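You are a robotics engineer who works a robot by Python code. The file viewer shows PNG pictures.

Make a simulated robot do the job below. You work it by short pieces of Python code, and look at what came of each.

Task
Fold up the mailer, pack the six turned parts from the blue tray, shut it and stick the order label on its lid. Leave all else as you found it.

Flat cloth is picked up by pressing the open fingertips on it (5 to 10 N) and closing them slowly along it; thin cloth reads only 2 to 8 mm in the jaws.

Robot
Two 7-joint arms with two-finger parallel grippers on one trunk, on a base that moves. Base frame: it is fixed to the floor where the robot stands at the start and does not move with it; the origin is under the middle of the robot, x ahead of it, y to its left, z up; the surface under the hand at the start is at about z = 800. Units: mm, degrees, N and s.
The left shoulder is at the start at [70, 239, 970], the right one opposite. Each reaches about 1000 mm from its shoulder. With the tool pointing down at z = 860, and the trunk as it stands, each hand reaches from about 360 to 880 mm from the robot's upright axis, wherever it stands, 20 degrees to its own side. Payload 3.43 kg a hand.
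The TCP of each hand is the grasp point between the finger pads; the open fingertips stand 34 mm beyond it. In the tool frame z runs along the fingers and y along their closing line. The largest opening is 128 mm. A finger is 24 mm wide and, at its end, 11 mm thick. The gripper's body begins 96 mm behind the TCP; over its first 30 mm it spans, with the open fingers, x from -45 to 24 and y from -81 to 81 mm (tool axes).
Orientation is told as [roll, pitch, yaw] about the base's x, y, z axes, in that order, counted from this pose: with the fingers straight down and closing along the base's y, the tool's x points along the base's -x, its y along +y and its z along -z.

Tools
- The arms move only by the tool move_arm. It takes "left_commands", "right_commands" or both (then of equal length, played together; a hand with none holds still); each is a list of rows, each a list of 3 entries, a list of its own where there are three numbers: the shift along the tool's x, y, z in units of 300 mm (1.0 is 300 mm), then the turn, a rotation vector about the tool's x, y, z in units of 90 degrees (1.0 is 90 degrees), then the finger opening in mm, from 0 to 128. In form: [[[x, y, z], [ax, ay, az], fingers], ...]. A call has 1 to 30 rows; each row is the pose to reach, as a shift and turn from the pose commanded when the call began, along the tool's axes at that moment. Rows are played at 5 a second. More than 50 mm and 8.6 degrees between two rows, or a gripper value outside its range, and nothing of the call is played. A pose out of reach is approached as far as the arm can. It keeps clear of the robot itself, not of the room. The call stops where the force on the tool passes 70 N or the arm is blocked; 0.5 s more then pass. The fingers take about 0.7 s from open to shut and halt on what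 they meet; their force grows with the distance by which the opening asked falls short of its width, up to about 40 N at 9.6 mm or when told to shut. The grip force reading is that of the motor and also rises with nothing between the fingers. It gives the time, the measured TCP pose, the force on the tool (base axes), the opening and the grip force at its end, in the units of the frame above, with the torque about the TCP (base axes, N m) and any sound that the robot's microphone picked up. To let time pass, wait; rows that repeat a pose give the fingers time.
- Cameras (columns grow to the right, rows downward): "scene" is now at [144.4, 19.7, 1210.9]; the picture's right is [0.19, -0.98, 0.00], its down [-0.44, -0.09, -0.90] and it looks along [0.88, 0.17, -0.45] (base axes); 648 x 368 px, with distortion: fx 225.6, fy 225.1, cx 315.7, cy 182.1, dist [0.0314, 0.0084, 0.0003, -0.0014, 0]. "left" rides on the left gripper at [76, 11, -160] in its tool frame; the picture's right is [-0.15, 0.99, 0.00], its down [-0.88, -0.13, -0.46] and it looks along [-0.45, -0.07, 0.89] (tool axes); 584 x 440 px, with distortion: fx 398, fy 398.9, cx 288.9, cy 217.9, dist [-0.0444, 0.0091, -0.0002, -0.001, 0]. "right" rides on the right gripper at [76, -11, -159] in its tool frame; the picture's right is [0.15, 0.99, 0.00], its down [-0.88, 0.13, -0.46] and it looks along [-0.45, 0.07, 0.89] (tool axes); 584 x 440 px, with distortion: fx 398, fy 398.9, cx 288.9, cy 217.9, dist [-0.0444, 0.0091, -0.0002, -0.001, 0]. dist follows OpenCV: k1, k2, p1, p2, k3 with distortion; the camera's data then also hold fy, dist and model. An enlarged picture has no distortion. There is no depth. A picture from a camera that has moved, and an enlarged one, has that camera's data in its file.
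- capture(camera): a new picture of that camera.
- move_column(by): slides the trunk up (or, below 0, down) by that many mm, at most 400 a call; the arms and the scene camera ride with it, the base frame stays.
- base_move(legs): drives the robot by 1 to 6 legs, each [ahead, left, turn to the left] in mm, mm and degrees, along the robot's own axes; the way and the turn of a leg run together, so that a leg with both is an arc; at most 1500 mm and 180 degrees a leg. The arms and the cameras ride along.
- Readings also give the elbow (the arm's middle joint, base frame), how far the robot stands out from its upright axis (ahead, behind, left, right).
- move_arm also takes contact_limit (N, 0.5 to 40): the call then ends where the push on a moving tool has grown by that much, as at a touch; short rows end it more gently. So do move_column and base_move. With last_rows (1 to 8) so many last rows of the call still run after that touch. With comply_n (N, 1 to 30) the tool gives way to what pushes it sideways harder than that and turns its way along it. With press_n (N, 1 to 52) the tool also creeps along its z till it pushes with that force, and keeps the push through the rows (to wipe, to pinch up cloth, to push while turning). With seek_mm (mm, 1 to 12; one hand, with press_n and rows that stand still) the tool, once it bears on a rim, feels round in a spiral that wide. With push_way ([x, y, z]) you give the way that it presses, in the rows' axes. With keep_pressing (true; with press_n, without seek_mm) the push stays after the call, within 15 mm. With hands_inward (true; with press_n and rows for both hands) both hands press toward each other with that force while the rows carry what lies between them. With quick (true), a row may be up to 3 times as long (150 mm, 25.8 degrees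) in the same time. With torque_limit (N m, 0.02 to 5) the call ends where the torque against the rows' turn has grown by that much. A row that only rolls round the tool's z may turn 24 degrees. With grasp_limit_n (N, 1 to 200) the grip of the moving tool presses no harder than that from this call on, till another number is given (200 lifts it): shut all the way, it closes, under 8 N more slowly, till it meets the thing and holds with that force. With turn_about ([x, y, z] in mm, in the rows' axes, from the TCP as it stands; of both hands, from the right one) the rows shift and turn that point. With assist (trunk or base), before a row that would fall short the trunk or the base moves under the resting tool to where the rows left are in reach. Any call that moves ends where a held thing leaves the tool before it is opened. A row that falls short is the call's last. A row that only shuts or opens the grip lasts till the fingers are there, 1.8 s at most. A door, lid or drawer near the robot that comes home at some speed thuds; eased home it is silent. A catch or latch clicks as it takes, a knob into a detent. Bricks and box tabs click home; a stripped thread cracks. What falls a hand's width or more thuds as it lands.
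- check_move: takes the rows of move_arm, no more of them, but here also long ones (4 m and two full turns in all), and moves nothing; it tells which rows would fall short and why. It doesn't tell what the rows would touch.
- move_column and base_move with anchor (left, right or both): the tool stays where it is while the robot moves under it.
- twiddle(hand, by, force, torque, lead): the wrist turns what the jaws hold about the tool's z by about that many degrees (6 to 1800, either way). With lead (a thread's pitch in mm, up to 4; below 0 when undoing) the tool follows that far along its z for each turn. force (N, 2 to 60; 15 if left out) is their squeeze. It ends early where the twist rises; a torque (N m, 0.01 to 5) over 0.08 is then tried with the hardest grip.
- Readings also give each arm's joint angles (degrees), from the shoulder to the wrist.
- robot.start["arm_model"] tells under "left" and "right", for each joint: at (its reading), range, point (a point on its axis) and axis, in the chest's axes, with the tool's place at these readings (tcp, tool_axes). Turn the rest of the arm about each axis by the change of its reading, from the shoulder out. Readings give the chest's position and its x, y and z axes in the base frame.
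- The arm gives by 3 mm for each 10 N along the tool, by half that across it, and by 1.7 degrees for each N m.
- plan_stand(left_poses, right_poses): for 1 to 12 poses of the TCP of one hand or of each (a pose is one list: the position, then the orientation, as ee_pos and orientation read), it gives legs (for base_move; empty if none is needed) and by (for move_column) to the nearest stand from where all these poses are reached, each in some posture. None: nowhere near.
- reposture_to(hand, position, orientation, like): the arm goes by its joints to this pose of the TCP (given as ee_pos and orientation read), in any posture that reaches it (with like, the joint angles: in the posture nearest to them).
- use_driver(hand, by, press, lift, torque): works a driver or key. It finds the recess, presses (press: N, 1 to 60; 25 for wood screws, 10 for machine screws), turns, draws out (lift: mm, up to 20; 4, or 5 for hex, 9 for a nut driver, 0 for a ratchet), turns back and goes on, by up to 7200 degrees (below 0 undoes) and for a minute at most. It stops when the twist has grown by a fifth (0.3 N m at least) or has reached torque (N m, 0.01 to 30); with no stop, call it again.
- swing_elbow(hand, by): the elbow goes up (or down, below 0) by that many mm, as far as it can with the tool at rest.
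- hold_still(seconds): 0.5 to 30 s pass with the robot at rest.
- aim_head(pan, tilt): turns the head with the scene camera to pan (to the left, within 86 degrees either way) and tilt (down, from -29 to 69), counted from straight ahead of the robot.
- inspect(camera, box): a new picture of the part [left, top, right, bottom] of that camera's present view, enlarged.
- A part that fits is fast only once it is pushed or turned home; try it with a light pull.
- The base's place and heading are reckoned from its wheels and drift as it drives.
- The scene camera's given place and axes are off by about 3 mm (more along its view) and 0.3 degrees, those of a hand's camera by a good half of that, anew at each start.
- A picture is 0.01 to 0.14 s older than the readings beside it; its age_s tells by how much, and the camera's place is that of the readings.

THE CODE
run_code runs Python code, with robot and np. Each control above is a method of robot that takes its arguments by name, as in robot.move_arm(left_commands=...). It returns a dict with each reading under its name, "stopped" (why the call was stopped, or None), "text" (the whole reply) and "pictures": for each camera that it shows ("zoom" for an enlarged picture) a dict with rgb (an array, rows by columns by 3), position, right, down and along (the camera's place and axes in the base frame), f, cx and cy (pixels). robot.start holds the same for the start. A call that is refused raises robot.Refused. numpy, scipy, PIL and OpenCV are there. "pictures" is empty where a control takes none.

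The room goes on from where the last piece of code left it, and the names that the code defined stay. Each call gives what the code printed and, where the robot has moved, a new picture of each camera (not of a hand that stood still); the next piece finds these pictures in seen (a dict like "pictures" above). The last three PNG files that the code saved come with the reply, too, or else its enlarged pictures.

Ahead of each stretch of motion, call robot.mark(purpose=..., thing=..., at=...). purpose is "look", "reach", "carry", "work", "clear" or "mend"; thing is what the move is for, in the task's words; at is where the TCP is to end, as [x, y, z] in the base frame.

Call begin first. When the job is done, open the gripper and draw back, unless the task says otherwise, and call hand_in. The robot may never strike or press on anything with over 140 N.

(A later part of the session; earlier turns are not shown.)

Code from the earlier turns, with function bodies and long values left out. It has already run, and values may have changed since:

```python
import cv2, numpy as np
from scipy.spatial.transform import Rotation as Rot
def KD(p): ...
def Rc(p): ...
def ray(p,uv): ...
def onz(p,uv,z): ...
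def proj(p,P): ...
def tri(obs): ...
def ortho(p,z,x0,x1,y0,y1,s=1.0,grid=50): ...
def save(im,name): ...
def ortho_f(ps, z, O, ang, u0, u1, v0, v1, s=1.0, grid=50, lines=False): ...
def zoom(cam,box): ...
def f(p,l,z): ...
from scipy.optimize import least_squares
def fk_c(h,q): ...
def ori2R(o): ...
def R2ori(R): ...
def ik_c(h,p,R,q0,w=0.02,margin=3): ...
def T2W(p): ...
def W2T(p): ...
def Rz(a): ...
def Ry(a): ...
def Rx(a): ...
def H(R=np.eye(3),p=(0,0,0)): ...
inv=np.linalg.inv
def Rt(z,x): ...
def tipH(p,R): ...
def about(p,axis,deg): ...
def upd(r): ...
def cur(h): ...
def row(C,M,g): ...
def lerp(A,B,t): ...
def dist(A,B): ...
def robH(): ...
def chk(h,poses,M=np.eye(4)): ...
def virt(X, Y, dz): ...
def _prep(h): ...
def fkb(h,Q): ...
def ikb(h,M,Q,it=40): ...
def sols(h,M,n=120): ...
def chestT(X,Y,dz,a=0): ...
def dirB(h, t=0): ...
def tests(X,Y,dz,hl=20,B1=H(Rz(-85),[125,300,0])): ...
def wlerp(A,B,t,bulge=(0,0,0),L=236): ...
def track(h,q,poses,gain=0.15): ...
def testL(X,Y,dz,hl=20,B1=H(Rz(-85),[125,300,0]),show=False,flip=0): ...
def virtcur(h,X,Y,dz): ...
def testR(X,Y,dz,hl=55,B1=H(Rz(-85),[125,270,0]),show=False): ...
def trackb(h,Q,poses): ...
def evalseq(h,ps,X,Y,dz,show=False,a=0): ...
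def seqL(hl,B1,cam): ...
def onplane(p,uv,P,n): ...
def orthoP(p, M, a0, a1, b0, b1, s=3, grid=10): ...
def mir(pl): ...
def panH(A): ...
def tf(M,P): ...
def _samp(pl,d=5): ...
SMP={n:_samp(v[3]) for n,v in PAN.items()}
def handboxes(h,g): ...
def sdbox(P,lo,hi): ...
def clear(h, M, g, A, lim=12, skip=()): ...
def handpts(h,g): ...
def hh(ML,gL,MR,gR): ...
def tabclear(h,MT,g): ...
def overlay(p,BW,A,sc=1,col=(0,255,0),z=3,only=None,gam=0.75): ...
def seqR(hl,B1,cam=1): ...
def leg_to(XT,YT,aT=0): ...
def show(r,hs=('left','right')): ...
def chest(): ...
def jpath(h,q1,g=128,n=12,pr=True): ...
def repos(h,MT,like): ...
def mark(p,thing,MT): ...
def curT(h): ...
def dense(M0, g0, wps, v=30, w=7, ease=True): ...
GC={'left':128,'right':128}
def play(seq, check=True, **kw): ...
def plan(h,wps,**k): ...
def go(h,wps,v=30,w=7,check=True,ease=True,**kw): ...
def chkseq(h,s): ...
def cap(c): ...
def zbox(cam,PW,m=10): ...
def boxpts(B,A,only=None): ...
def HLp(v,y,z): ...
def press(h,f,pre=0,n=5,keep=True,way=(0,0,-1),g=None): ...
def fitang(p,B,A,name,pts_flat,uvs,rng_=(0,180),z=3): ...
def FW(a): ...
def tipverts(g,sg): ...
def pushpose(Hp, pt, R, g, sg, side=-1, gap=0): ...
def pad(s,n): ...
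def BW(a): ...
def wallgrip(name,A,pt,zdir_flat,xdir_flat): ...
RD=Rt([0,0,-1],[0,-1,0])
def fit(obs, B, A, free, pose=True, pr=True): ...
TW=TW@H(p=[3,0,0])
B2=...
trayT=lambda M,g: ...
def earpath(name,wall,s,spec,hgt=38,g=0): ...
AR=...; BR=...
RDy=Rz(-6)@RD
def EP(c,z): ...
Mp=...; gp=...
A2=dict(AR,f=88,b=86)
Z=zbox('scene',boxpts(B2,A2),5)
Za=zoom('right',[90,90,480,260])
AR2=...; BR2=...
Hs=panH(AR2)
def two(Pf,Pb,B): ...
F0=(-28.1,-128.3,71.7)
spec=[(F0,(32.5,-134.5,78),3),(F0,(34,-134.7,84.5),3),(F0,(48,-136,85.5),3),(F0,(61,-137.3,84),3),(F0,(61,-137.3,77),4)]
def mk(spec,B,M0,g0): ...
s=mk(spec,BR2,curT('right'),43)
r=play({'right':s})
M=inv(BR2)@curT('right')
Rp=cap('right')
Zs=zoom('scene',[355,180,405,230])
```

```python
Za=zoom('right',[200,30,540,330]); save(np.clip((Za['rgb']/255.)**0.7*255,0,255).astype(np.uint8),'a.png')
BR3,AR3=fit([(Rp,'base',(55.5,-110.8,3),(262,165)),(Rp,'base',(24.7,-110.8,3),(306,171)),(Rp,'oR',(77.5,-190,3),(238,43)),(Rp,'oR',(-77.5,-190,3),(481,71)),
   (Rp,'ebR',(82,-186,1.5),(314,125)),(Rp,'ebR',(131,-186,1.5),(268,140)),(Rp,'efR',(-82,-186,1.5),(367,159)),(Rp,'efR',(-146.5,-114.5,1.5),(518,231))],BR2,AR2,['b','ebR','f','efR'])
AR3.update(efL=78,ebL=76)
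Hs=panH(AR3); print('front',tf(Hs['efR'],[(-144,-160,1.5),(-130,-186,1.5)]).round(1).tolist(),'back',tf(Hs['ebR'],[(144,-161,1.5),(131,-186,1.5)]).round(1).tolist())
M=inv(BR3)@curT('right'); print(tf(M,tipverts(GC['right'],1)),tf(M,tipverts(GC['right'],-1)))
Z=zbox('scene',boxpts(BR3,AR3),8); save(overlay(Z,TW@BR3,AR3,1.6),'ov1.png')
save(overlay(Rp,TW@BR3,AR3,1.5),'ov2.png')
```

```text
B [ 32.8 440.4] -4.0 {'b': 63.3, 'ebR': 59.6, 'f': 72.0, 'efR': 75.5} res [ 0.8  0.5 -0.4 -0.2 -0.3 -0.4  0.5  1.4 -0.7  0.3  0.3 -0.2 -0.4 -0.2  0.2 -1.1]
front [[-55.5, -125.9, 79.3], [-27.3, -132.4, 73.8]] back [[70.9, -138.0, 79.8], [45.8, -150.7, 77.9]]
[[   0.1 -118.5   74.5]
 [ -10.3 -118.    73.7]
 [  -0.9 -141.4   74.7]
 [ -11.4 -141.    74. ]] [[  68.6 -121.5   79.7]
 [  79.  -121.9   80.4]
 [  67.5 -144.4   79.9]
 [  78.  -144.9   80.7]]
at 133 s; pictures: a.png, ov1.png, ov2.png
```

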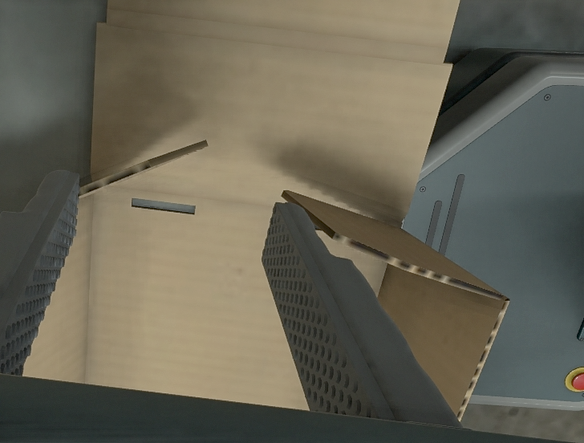

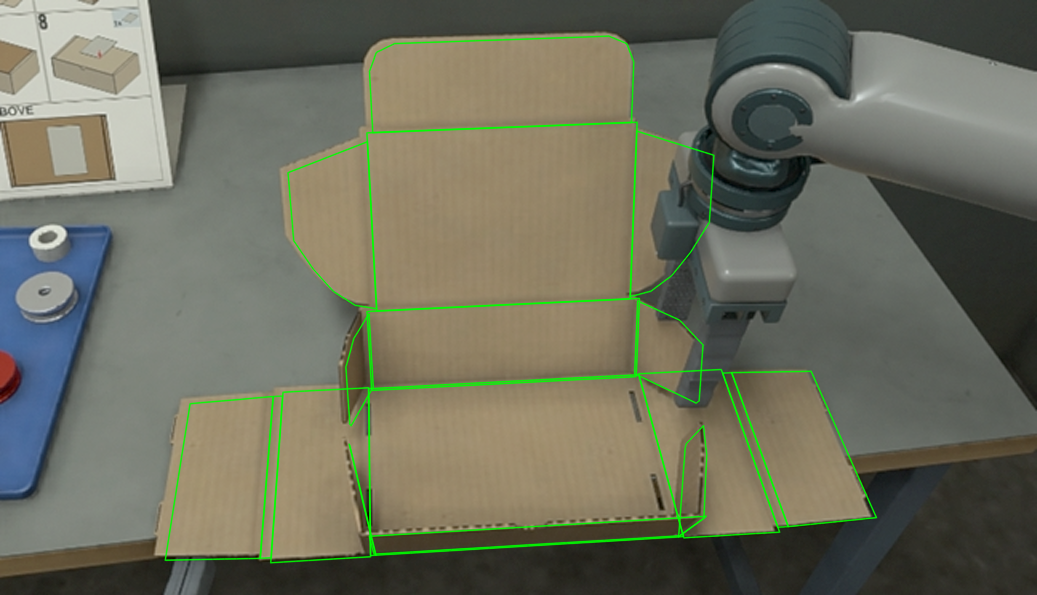

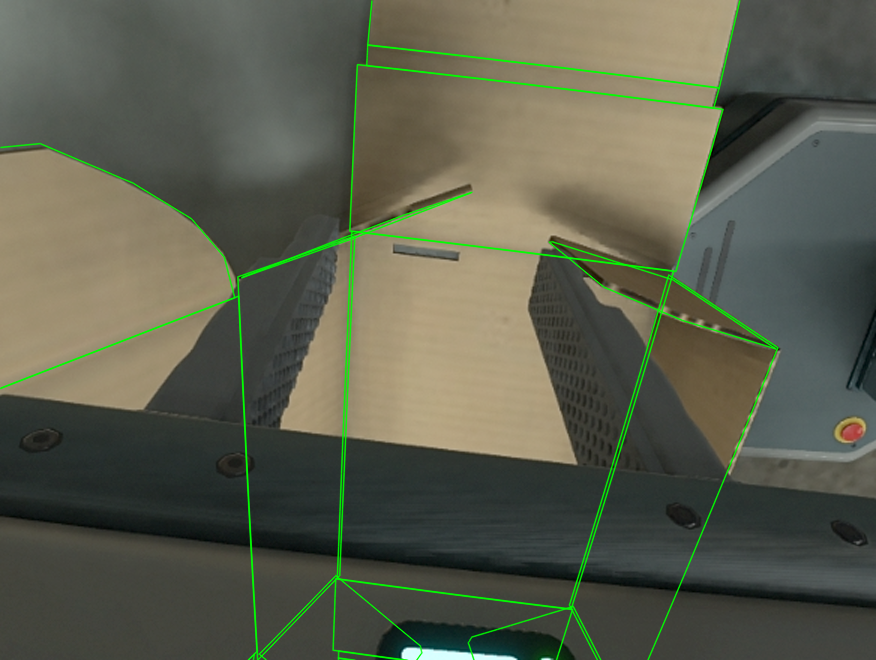

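```python
def two_in(Pf,Pb,B):
    # Pf, Pb: inner lower edges of the front and back fingertips
    M_,g=two(Pf,Pb,B); return M_,g+21
def mk2(spec,B,M0,g0):
    s=[];Mp,gp=M0,g0
    for a,b,n in spec:
        M_,g=two_in(a,b,B); s+=[(lerp(Mp,M_,t),gp+(g-gp)*t) for t in np.linspace(0,1,n+1)[1:]]; Mp,gp=M_,g
    return s
def loads(B,vf,vb):
    r=upd(robot.hold_still(seconds=0.5)); M=inv(B)@curT('right'); Rb=(TW@B)[:3,:3]
    F=Rb.T@np.array(r['right_ft_force']); T=Rb.T@np.array(r['right_torque']); g=r['right_opening']
    e=tf(M,[[0,g/2,34],[0,-g/2,34]]); zc=e[:,2].mean()
    # torque about y = dz*Fx - dx*Fz
    m=(zc-M[2,3])*F[0]-T[1]*1000; xf,xb=vf-M[0,3],vb-M[0,3]
    Fb=(m-xf*F[2])/(xb-xf); print('F',F,'front',round(F[2]-Fb,1),'back',round(Fb,1),'inner edges',e.round(1).tolist(),'g',g)
Bk=(68.1,-133.5,80.0)
s=mk2([((-3,-129,79),Bk,2),((-20,-128,84),Bk,3),((-50,-126,84),Bk,4),((-50,-126,78.6),(68.1,-133.5,81.8),4)],BR3,curT('right'),69)
mark('mend','mailer right ears, held down',s[-1][0])
r=play({'right':s}); loads(BR3,-55.5,71)
Rp=cap('right'); save(overlay(Rp,TW@BR3,AR3,1.5),'ov2.png')
```

```text
F [-0.5 -1.3  4.2] front 3.1 back 1.1 inner edges [[-50.5, -126.4, 78.8], [67.6, -134.0, 79.2]] g 118.4
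at 137 s; pictures: scene, right, ov2.png
```

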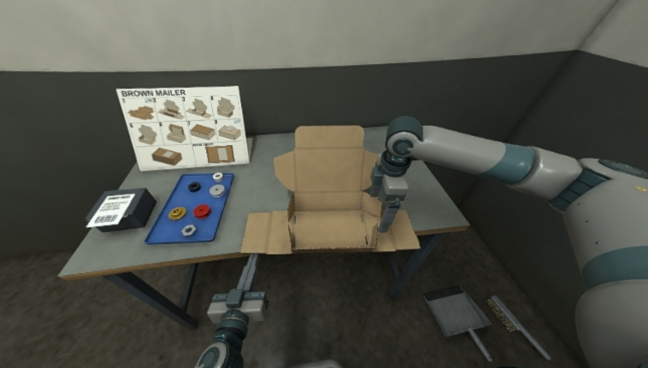

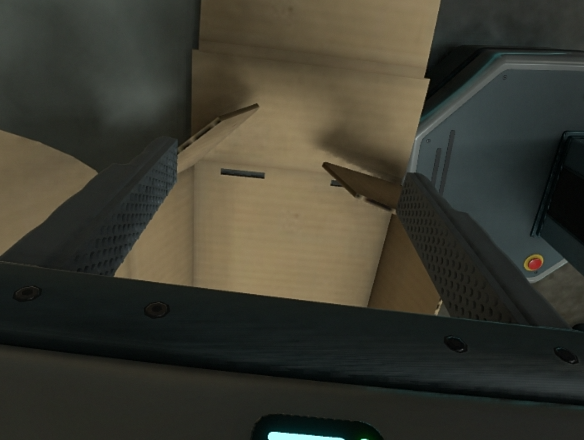

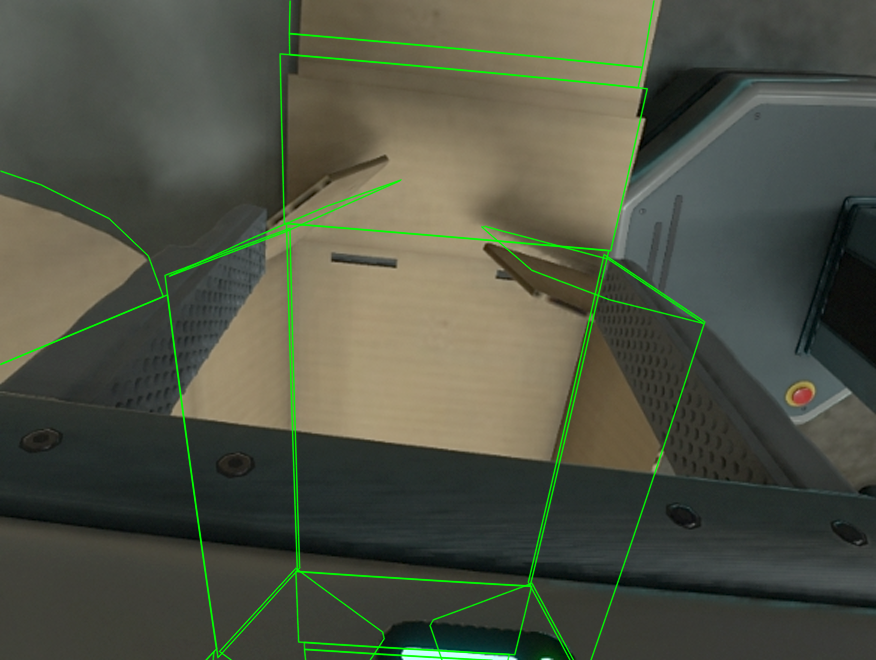

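```python
Za=zoom('right',[130,60,470,300]); save(np.clip((Za['rgb']/255.)**0.7*255,0,255).astype(np.uint8),'a.png')
BR4,AR4=fit([(Rp,'base',(55.5,-110.8,3),(221,171)),(Rp,'base',(24.7,-110.8,3),(264,176)),(Rp,'oR',(77.5,-190,3),(192,50)),(Rp,'oR',(-77.5,-190,3),(430,79)),
   (Rp,'ebR',(82,-186,1.5),(258,105)),(Rp,'ebR',(131,-186,1.5),(218,119)),(Rp,'efR',(-82,-186,1.5),(323,164)),(Rp,'efR',(-130,-186,1.5),(357,196))],BR3,AR3,['b','ebR','f','efR'])
def earinfo(B,A):
    Hs=panH(A); print('front',tf(Hs['efR'],[(-144,-160,1.5),(-130,-186,1.5)]).round(1).tolist(),'back',tf(Hs['ebR'],[(144,-161,1.5),(131,-186,1.5)]).round(1).tolist())
    M=inv(B)@curT('right'); print(tf(M,tipverts(GC['right'],1)).round(1).tolist(),tf(M,tipverts(GC['right'],-1)).round(1).tolist())
earinfo(BR4,AR4)
Z=zbox('scene',boxpts(BR4,AR4),8); save(overlay(Z,TW@BR4,AR4,1.6),'ov1.png')
Zs=zoom('scene',[355,180,410,245]); save(np.clip((Zs['rgb']/255.)**0.6*255,0,255).astype(np.uint8),'b.png')
```

```text
B [ 35.9 450.5] -5.6 {'b': 69.3, 'ebR': 44.8, 'f': 71.0, 'efR': 74.8} res [ 0.2  0.2 -0.1 -0.3 -0.9  0.   0.7  0.4  0.4 -0.4 -0.2  0.2 -0.2  0.3  0.1 -0.3]
front [[-56.9, -126.4, 79.6], [-28.6, -133.3, 74.5]] back [[69.7, -147.5, 76.2], [48.7, -165.3, 70.3]]
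[[-48.7, -126.7, 78.9], [-59.2, -126.3, 78.8], [-49.5, -149.7, 78.7], [-60.0, -149.3, 78.7]] [[69.6, -131.0, 79.3], [80.1, -131.4, 79.3], [68.8, -154.0, 79.1], [79.3, -154.4, 79.2]]
at 137 s; pictures: a.png, ov1.png, b.png
```

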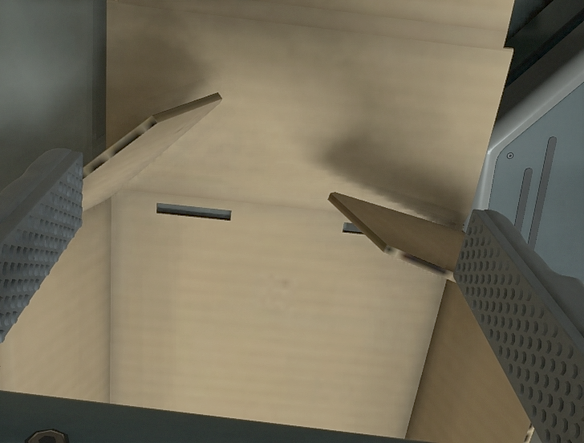

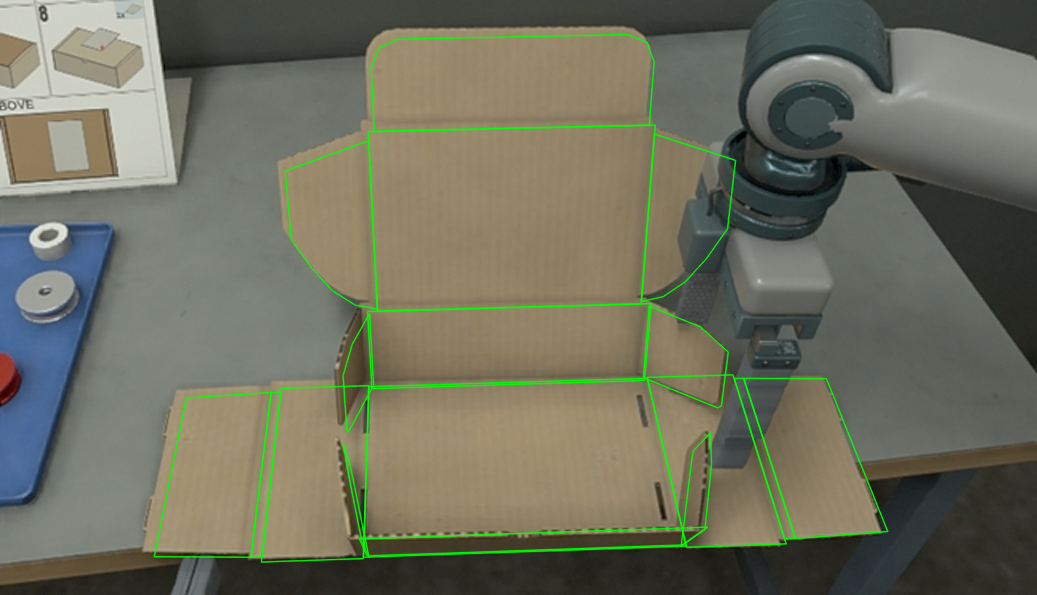

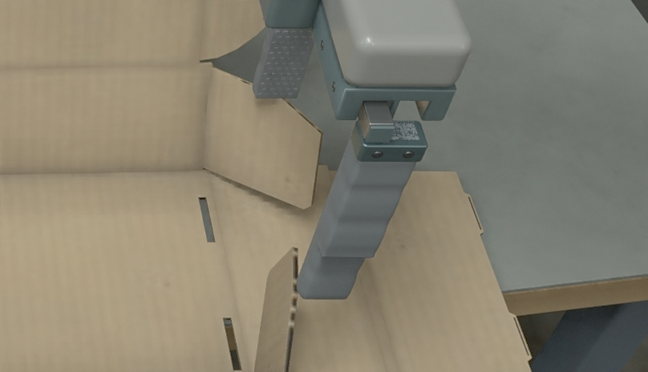

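```python
s=mk2([((-49,-138,83.5),(69,-142.5,81.5),2),((-51.5,-126.4,83.5),(66,-146,80),3),((-51.5,-126.4,78.2),(66,-146,74.4),5)],BR4,curT('right'),118.4)
mark('mend','mailer right ears, held down',s[-1][0])
r=play({'right':s}); loads(BR4,-57,69.7)
Rp=cap('right'); save(overlay(Rp,TW@BR4,AR4,1.5),'ov2.png')
```

```text
F [ 2.3 -3.1 14.6] front 8.6 back 6.0 inner edges [[-51.0, -126.9, 80.0], [65.9, -146.1, 77.1]] g 118.4
at 140 s; pictures: scene, right, ov2.png
```

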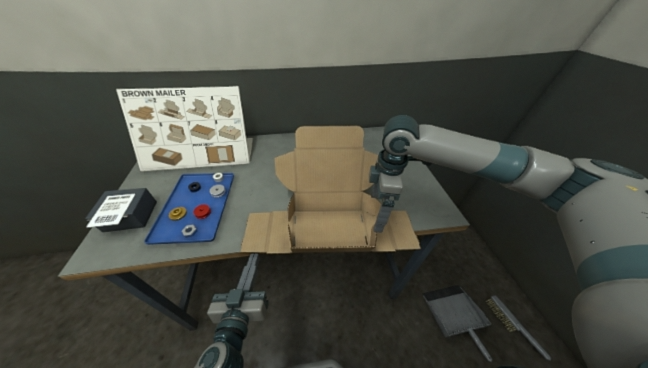

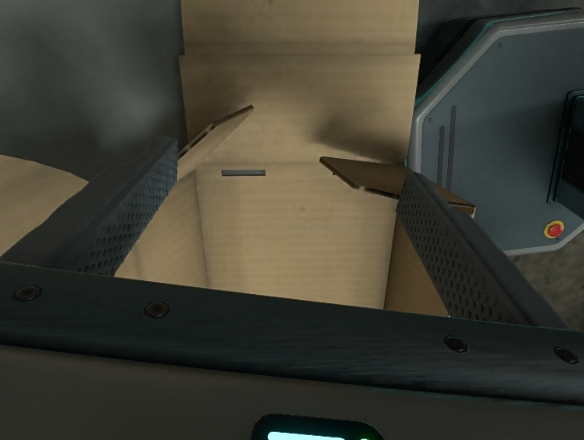

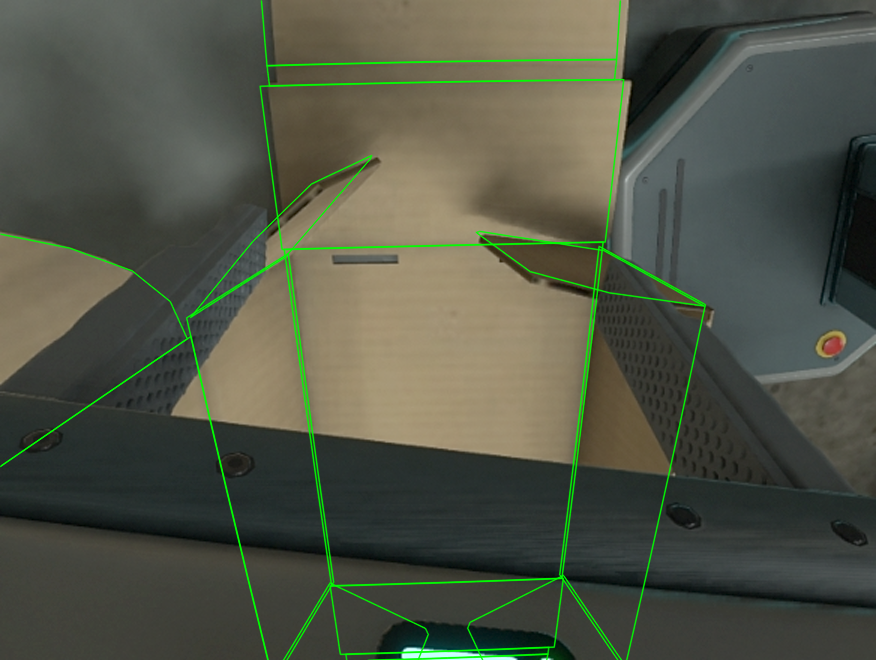

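```python
f0=np.array([-51.0,-126.9,80.0]); b0=np.array([65.9,-146.1,77.1])
def arc(df,dzf,db,dzb,n): return (f0+[df,0,dzf],b0+[db,0,dzb],n)
s=mk2([arc(6.7,-1.6,-7.4,-0.7,4),arc(12.6,-3.7,-13.8,-2.1,4)],BR4,curT('right'),118.4)
mark('work','mailer right ears, held down',s[-1][0])
r=play({'right':s}); loads(BR4,-44,56)
A2=dict(AR4,f=80.5,b=80)
Rp=cap('right'); save(overlay(Rp,TW@BR4,A2,1.5),'ov2.png')
```

```text
F [ 1.9 -2.5 12.1] front 7.0 back 5.1 inner edges [[-38.3, -127.3, 75.7], [52.2, -145.9, 73.7]] g 92.4
at 142 s; pictures: scene, right, ov2.png
```

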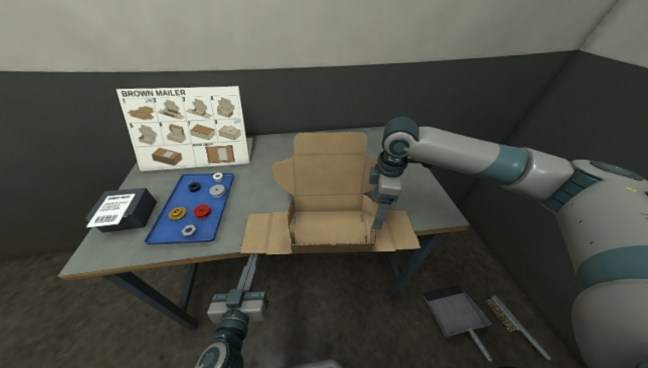

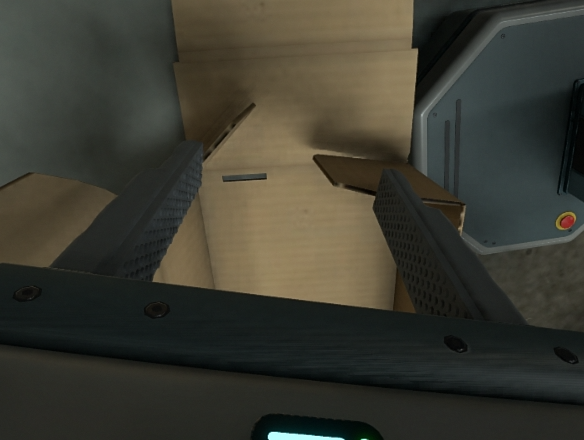

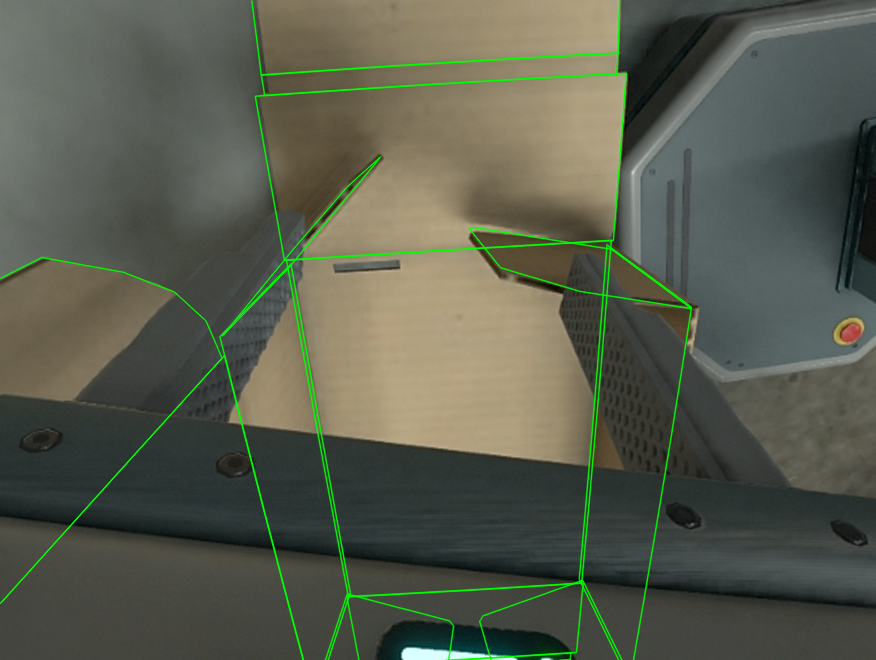

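```python
f0=np.array([-38.3,-127.3,75.7]); b0=np.array([52.2,-145.9,73.7])
s=mk2([arc(5.0,-2.4,-5.0,-1.6,3),arc(8.7,-4.4,-8.6,-3.1,3)],BR4,curT('right'),92.4)
r=play({'right':s}); loads(BR4,-35.5,47)
A2=dict(AR4,f=87.5,b=87,efL=78,ebL=76)
Rp=cap('right'); save(overlay(Rp,TW@BR4,A2,1.5),'ov2.png')
Lp=cap('left'); save(overlay(Lp,TW@BR4,A2,1.5),'ov3.png')
Z=zbox('scene',boxpts(BR4,A2),8); save(overlay(Z,TW@BR4,A2,1.6),'ov1.png')
```

```text
F [ 2.3 -1.5 12.8] front 7.3 back 5.5 inner edges [[-28.7, -125.7, 71.4], [44.0, -144.3, 71.0]] g 75.0
at 144 s; pictures: scene, right, ov2.png, ov3.png, ov1.png
```

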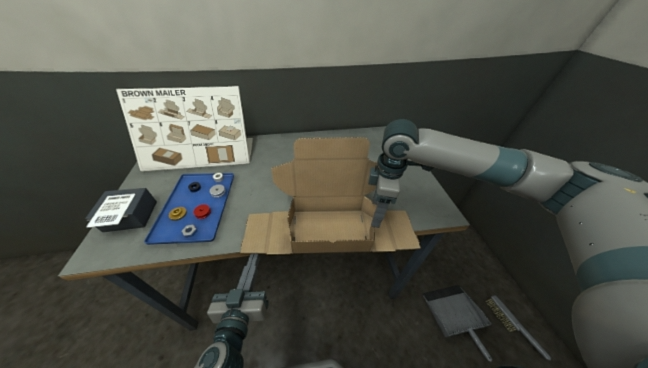

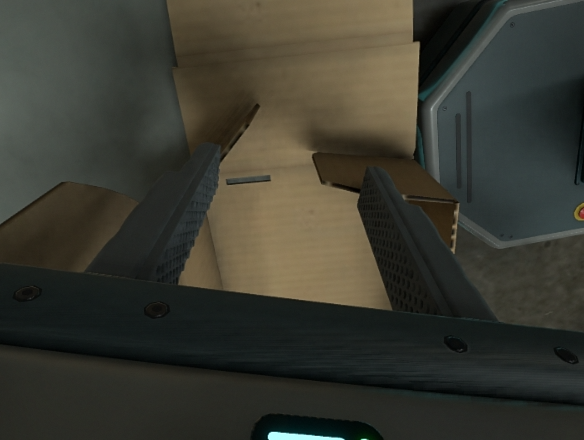

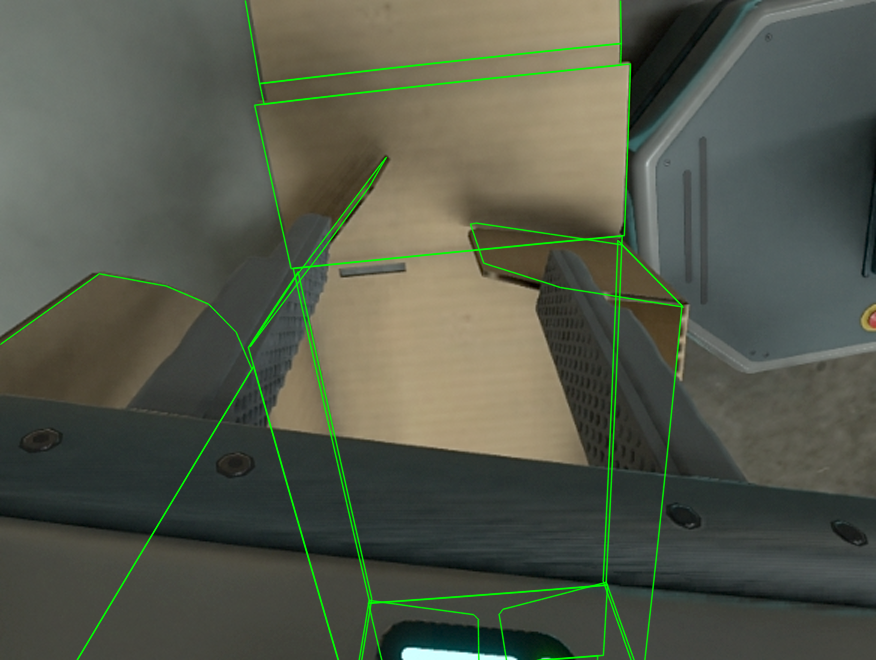

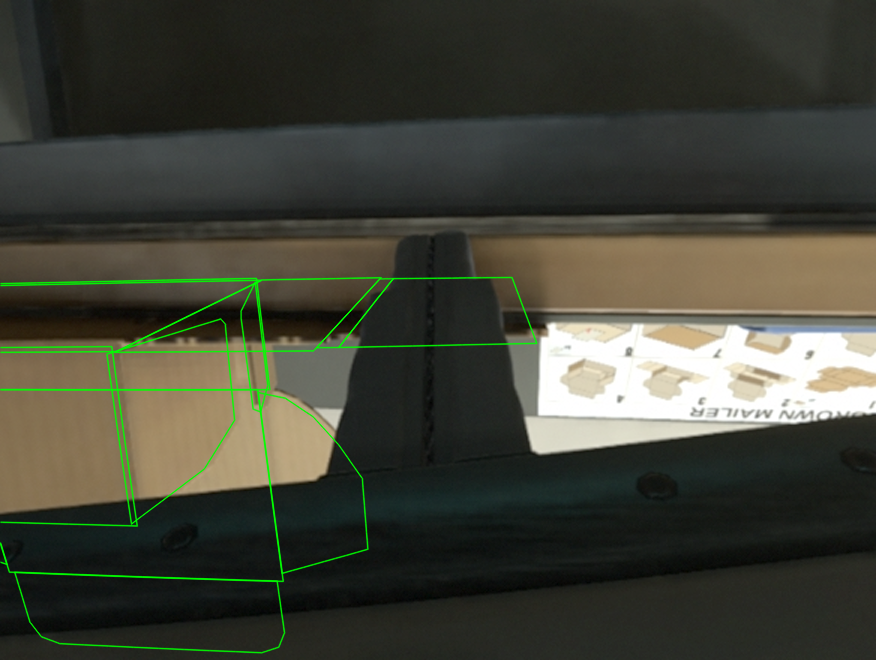

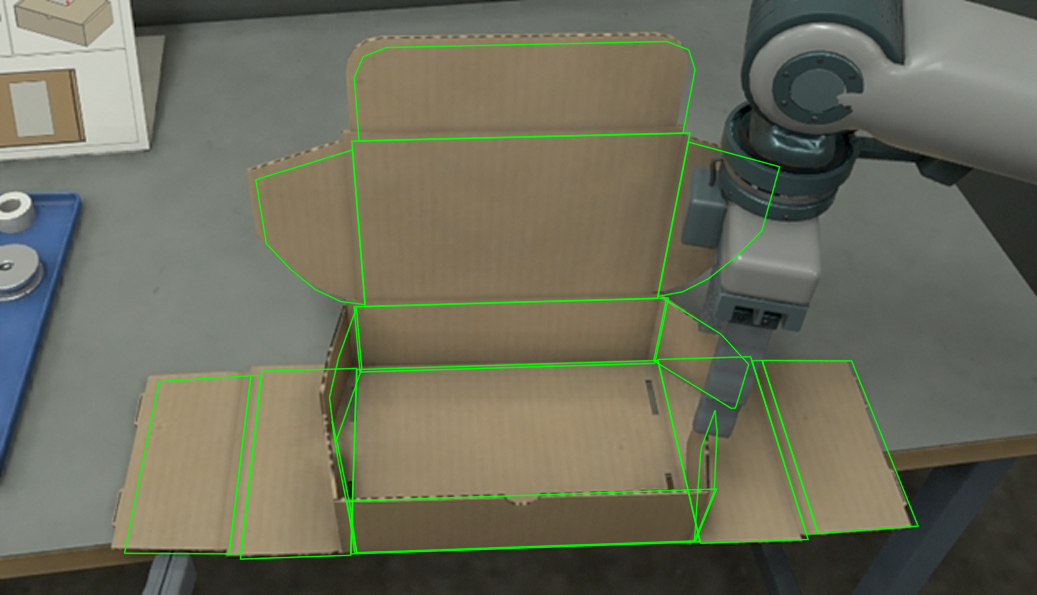

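```python
Zl=zoom('left',[60,170,400,290]); 
im=overlay(Zl,TW@BR4,A2,1.8,gam=0.45,only=['oL','iL','sL'],z=0)
uv=proj(Zl,tf(TW,[[0,y,0] for y in range(560,760,10)]))*1.8
for p in uv: cv2.circle(im,tuple(map(int,p)),2,(255,0,0),-1)
save(im,'a.png')
print(tf(inv(TW),Zl['position']))
print(tf(inv(BR4)@curT('left'),tipverts(0,0)), tf(curT('left'),tipverts(0,0)))
```

```text
[[-212.   722.3  -53.9]]
[[-66.5 224.6 -10.5]
 [-65.8 245.4 -12.9]
 [-71.9 222.1 -32.8]
 [-71.2 243.  -35.2]] [[ -8.5 680.5 -10.5]
 [ -5.8 701.2 -12.9]
 [-14.  678.6 -32.8]
 [-11.3 699.3 -35.2]]
at 144 s; pictures: a.png
```

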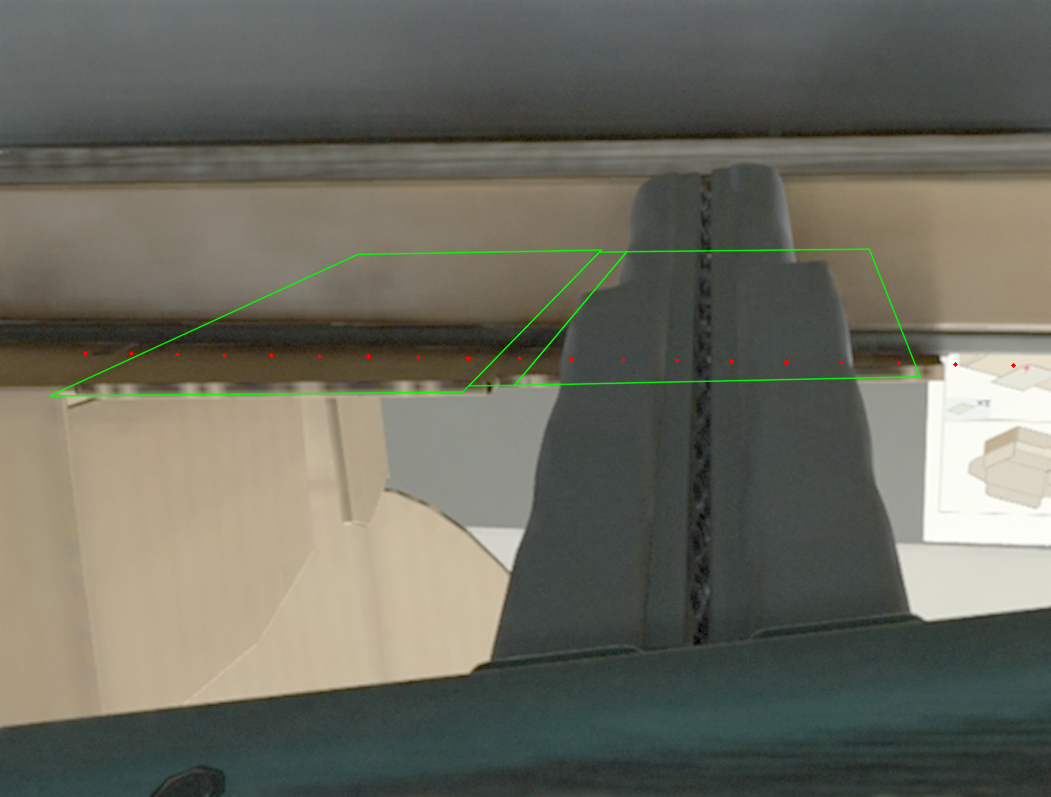

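```python
def corners(af,ab,tf_=87.3,tb=87):
    Hs=panH({'f':tf_,'b':tb,'efR':af,'ebR':ab}); return tf(Hs['efR'],(-144,-160,1.5))[0],tf(Hs['ebR'],(144,-161,1.5))[0]
M=inv(BR4)@curT('right'); g0=75.0
cf,cb=corners(75,45); lf=tf(inv(M),cf)[0]; lb=tf(inv(M),cb)[0]; lf[1]-=g0/2; lb[1]+=g0/2; print(lf,lb)
def earhold(af,ab,**k):
    cf,cb=corners(af,ab,**k)
    def res(x):
        Mx=M@H(Rot.from_rotvec([x[3],0,x[4]]).as_matrix(),x[:3]); g=x[5]
        return np.r_[tf(Mx,lf+[0,g/2,0])[0]-cf,tf(Mx,lb-[0,g/2,0])[0]-cb]
    x=least_squares(res,[0,0,0,0,0,75.]).x
    return BR4@M@H(Rot.from_rotvec([x[3],0,x[4]]).as_matrix(),x[:3]),x[5]
s=[earhold(a,b) for a,b in ((75,50),(75,56),(75,62),(76,68),(78,74),(82,80),(87,86),(93,92),(99,98))]
for Mx,g in s: print((inv(BR4)@Mx)[:3,3],round(g,1),clear('right',inv(BR4)@Mx,g,{'b':87},20,['efR','ebR','f','b']))
mark('work','mailer right ears, held down',s[-1][0])
r=play({'right':s}); loads(BR4,-35,34)
A2=dict(A2,efR=99,ebR=98)
Rp=cap('right'); save(overlay(Rp,TW@BR4,A2,1.5),'ov2.png')
```

```text
[ 2.3  6.7 34.4] [ 2.2 -3.9 34.4]
[   6.3 -133.5  105.3] 71.6 [('lid', 'body', 4.8), ('tuck', 'body', 6.0), ('dR', 'body', 4.8)]
[   4.7 -131.5  105.4] 68.0 [('lid', 'body', 7.8), ('tuck', 'body', 8.6), ('dR', 'body', 8.6)]
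[   3.3 -129.3  105.4] 64.9 [('lid', 'body', 11.0), ('tuck', 'body', 11.8), ('dR', 'body', 12.3)]
[   2.3 -126.7  105.5] 62.2 [('lid', 'body', 13.8), ('tuck', 'body', 14.8), ('dR', 'body', 15.2)]
[   1.5 -123.5  105.5] 60.1 [('lid', 'body', 16.2), ('tuck', 'body', 17.2), ('dR', 'body', 17.2)]
[   1.2 -119.5  105.6] 58.4 [('lid', 'body', 17.5), ('tuck', 'body', 18.5), ('dR', 'body', 18.1)]
[   1.1 -115.1  105.6] 57.4 [('lid', 'body', 18.2), ('tuck', 'body', 19.3), ('dR', 'body', 18.5)]
[   1.  -110.3  105.6] 57.3 [('lid', 'body', 18.3), ('tuck', 'body', 19.4), ('dR', 'body', 18.7)]
[   1.  -105.5  105.6] 58.2 [('lid', 'body', 18.4), ('tuck', 'body', 19.5), ('dR', 'body', 18.8)]
F [ 0.5 -1.2 11.1] front 6.0 back 5.1 inner edges [[-27.5, -106.0, 71.0], [30.5, -106.7, 71.2]] g 58.0
at 147 s; pictures: scene, right, ov2.png
```

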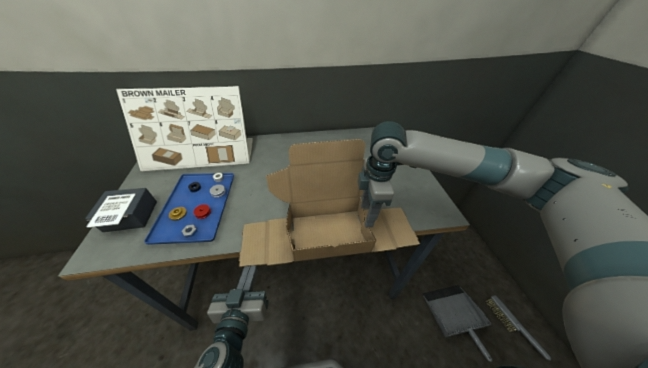

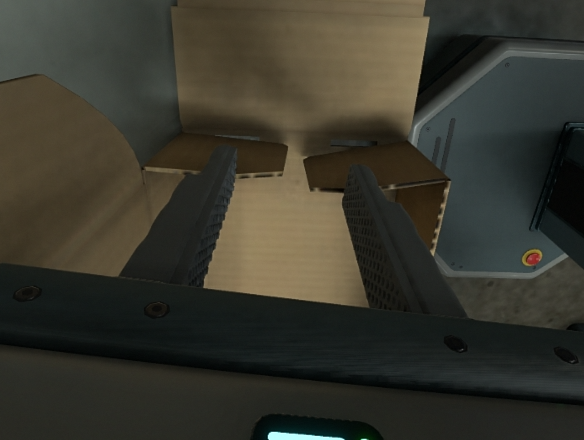

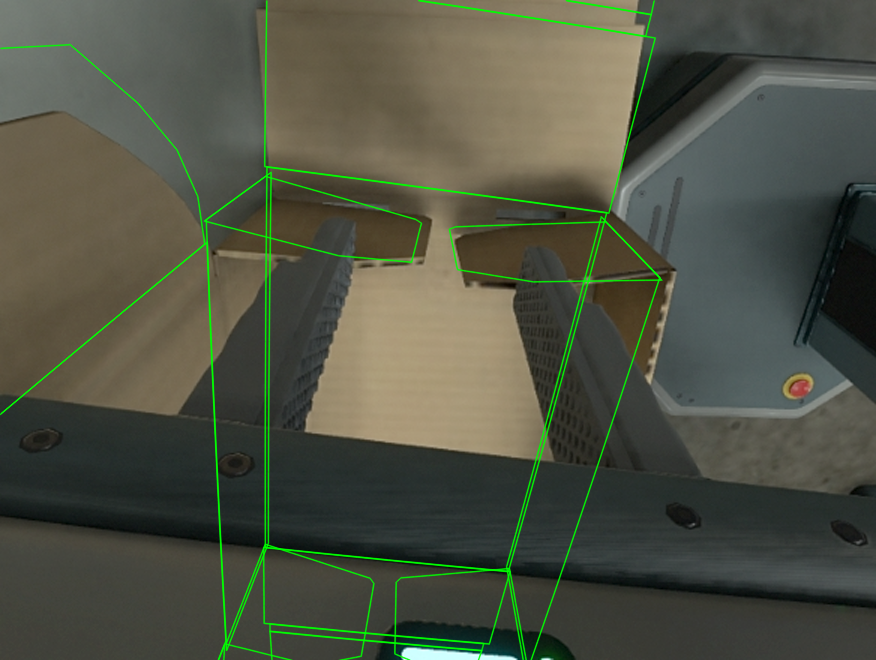

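```python
Za=zoom('right',[120,0,480,270]); save(np.clip((Za['rgb']/255.)**0.7*255,0,255).astype(np.uint8),'a.png')
BR5,AR5=fit([(Rp,'oR',(77.5,-190,3),(171,6)),(Rp,'oR',(-77.5,-190,3),(429,17)),(Rp,'base',(-55.5,-110.8,3),(377,144)),(Rp,'base',(-24.7,-110.8,3),(331,143)),
   (Rp,'ebR',(82,-186,1.5),(288,146)),(Rp,'ebR',(131,-186,1.5),(283,174)),(Rp,'ebR',(146.5,-114.5,1.5),(145,168)),(Rp,'efR',(-82,-186,1.5),(303,159)),(Rp,'efR',(-130,-186,1.5),(310,190)),(Rp,'efR',(-146.5,-114.5,1.5),(448,181))],BR4,A2,['b','ebR','f','efR'])
earinfo(BR5,AR5)
Z=zbox('scene',boxpts(BR5,AR5),8); save(overlay(Z,TW@BR5,AR5,1.6),'ov1.png')
Lp=cap('left'); save(overlay(Lp,TW@BR5,AR5,1.5,gam=0.5),'ov3.png')
```

```text
B [ 22.8 455.6] -0.2 {'b': 88.0, 'ebR': 94.4, 'f': 87.3, 'efR': 101.5} res [-0.7  1.   0.9  1.7 -0.9  1.1  0.2  0.3 -1.2  0.9 -0.  -0.9  0.1 -1.   1.4  1.5  0.9 -1.6 -0.6 -2.5]
front [[-35.1, -105.5, 71.0], [-9.0, -100.3, 58.2]] back [[32.5, -110.9, 70.6], [7.1, -109.0, 58.4]]
[[-23.2, -96.5, 71.0], [-33.7, -95.4, 71.0], [-25.7, -119.4, 71.0], [-36.1, -118.3, 70.9]] [[34.7, -102.8, 71.2], [45.1, -103.9, 71.3], [32.2, -125.6, 71.2], [42.7, -126.7, 71.2]]
at 147 s; pictures: a.png, ov1.png, ov3.png
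```

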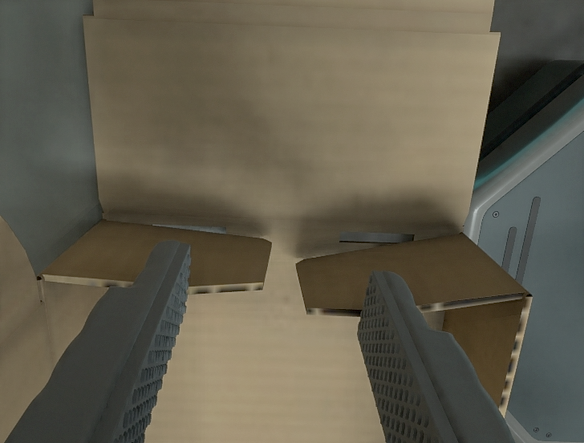

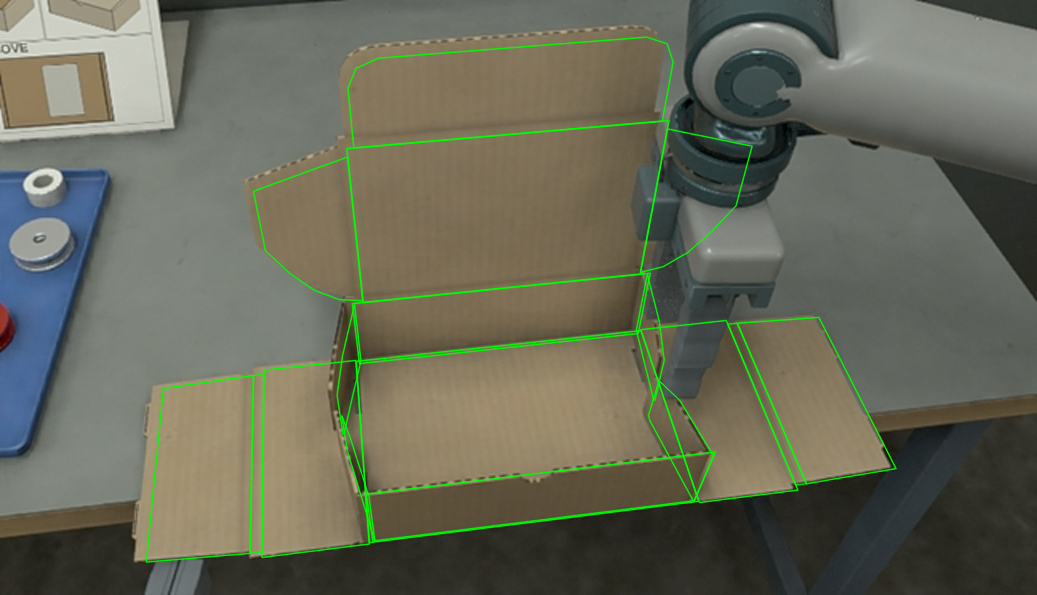

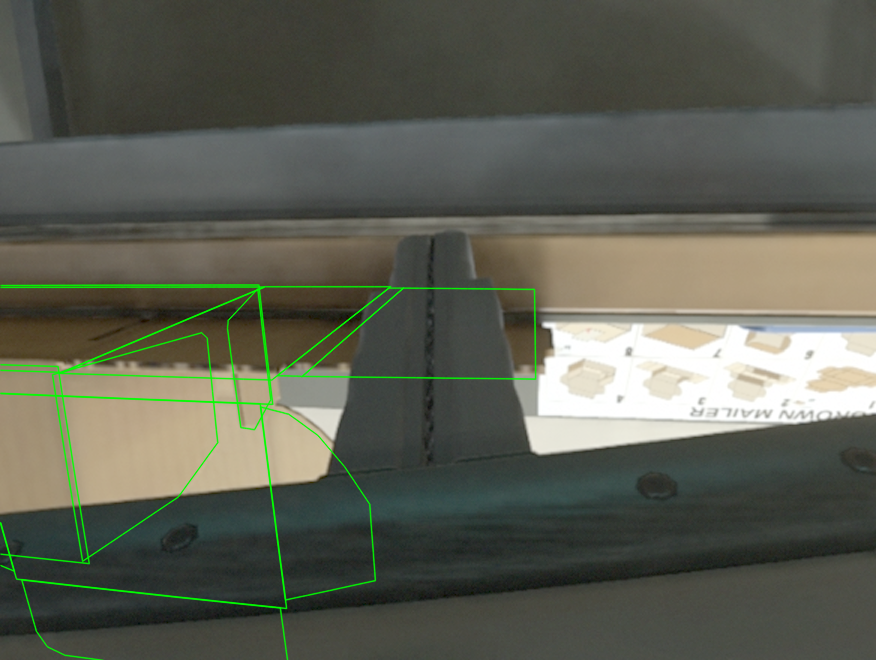

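```python
AH=dict(AR5,efL=78,ebL=76)
BL=BR5@H(p=[0,4,-1.5])
def gapto(h,M,g,A,n,parts=None):
    P=tf(inv(M)@panH(A)[n],SMP[n]); return min(sdbox(P,*b).min() for k,b in handboxes(h,g).items() if not parts or k in parts)-1.5
def touch(h,A,n,pt,R,g,sg,side=-1,gap=0):
    Hp=panH(A)[n]; M=pushpose(Hp,pt,R,g,sg,side); nrm=Hp[:3,2]*side
    for d in np.arange(25,-3,-0.25):
        Mx=H(p=nrm*d)@M
        if gapto(h,Mx,g,A,n,['tip+','tip-','fin+','fin-'])<=gap+0.2: break
    return H(p=nrm*max(d,0))@M
def sideA(S,phi,psi,A):
    h2=min(psi/2,90); e=max(0,min(1,(phi-40)/50))
    return dict(A,**{'o'+S:phi,'s'+S:h2,'i'+S:psi-h2,'ef'+S:78+12*e,'eb'+S:76+14*e})
def rollpath(h,S,A,spec):
    sg=1 if S=='L' else -1; out=[]
    for phi,psi,v,r_,hd,tl,g in spec:
        A2=sideA(S,phi,psi,A); Rr=Rt(dirB(hd*sg,tl),[-1,0,-np.cos(np.radians(tl))])
        fs=0 if g==0 else (-1 if Rr[1,1]*sg>0 else 1)
        M=touch(h,A2,'i'+S,(v,sg*(198+r_)),Rr,g,fs); out.append((M,g,A2))
    return out
spec=[(1,0,-33,34,-8,12,0),(12,0,-32,38,-10,10,0),(24,0,-24,42,-15,11,0),(38,0,-12,45,-22,15,0),(55,0,-2,45,-32,22,0),(73,2,2,45,-44,31,0),(88,6,4,45,-52,40,0),
      (90,28,4,45,-55,51,0),(90,50,4,45,-55,63,14),(90,72,4,45,-50,77,38),(90,92,4,45,-40,90,58)]
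rp=rollpath('left','L',AH,spec); MRb=inv(BL)@curT('right')
for M,g,A2 in rp: print(np.round(M[:3,3]+34*M[:3,2]),g,clear('left',M,g,A2,10),tabclear('left',BL@M,g),hh(M,g,MRb,58),np.round(M[:3,1],2))
print(chk('left',[BL@M for M,g,_ in rp],TW))
print(tf(inv(BL)@curT('left'),[0,0,34]))
```

```text
[-33. 232. -20.] 0 [('iL', 'fin-', 0.1)] 5.6 307 [ 0.1  1.  -0.1]
[-32. 238.   4.] 0 [('iL', 'fin-', 0.2)] 7.0 309 [ 0.1  1.  -0.1]
[-24. 239.  29.] 0 [('iL', 'fin-', 0.1)] 13.9 309 [ 0.2  0.9 -0.2]
[-12. 230.  62.] 0 [('iL', 'fin-', 0.2)] 46.3 302 [ 0.3  0.9 -0.3]
[ -2. 202.  96.] 0 [('iL', 'tip-', 0.2)] 80.2 278 [ 0.3  0.8 -0.4]
[  2. 164. 119.] 0 [('iL', 'tip-', 0.2)] 104.1 236 [ 0.4  0.8 -0.5]
[  4. 127. 128.] 0 [('iL', 'tip-', 0.2)] 114.1 197 [ 0.4  0.8 -0.5]
[  4. 102. 126.] 0 [('iL', 'tip-', 0.1)] 114.5 175 [ 0.3  0.9 -0.4]
[  6.  94. 111.] 14 [('iL', 'tip-', 0.6)] 99.5 146 [ 0.2  0.9 -0.3]
[ 5. 95. 95.] 38 [('sL', 'tip+', 7.4), ('iL', 'tip-', 0.2)] 86.3 117 [ 0.   1.  -0.2]
[  4. 100.  80.] 58 [('iL', 'tip-', 0.0)] 78.7 102 [ 0.  1. -0.]
every row is in reach
[[-33.5 230.2 -21.2]]
at 147 s; pictures: scene
```

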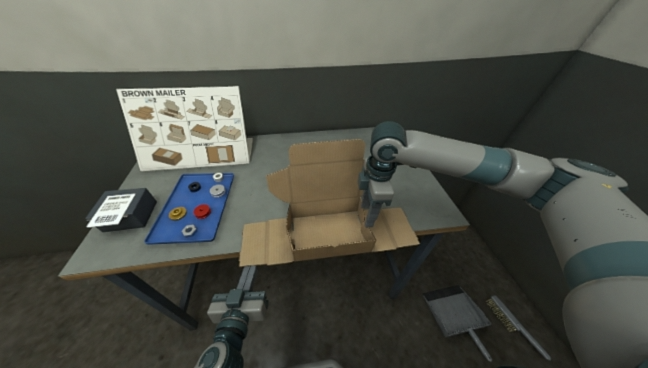

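```python
s=plan('left',[(BL@M,g,12 if i<3 else 15,5) for i,(M,g,_) in enumerate(rp[:8])])
print(len(s),min(tabclear('left',M,g) for M,g in s))
mark('work','mailer left side wall',s[-1][0])
r=play({'left':s}); show(r)
A2=rp[7][2]
Z=zbox('scene',boxpts(BR5,AH),8); save(overlay(Z,TW@BL,A2,1.6),'ov1.png')
Lp=cap('left'); save(overlay(Lp,TW@BL,A2,1.5),'ov3.png')
Rp=cap('right'); save(overlay(Rp,TW@BR5,A2,1.5),'ov2.png')
```

```text
20 5.4
t 151.8 stopped: None
left tipT [ 25.6 561.8 126.4] z [0.36, -0.51, -0.78] F [-1.5  5.7  1.9] Tq [0.13, -0.01, -0.04] open 0.1 grip 0.1 q [51.0, 30.0, -58.0, 133.0, 50.0, -85.0, 72.0]
right tipT [ 27.6 344.4  72.8] z [0.0, -0.0, -1.0] F [ 2.7 -3.3 11.2] Tq [-0.06, 0.07, -0.04] open 58.3 grip 0.1 q [68.0, 46.0, -73.0, 119.0, 77.0, -98.0, -14.0]
  > left joints allow a turn about the tool's z of: [330.0, -130.0]
at 152 s; pictures: scene, left, ov1.png, ov3.png, ov2.png
```

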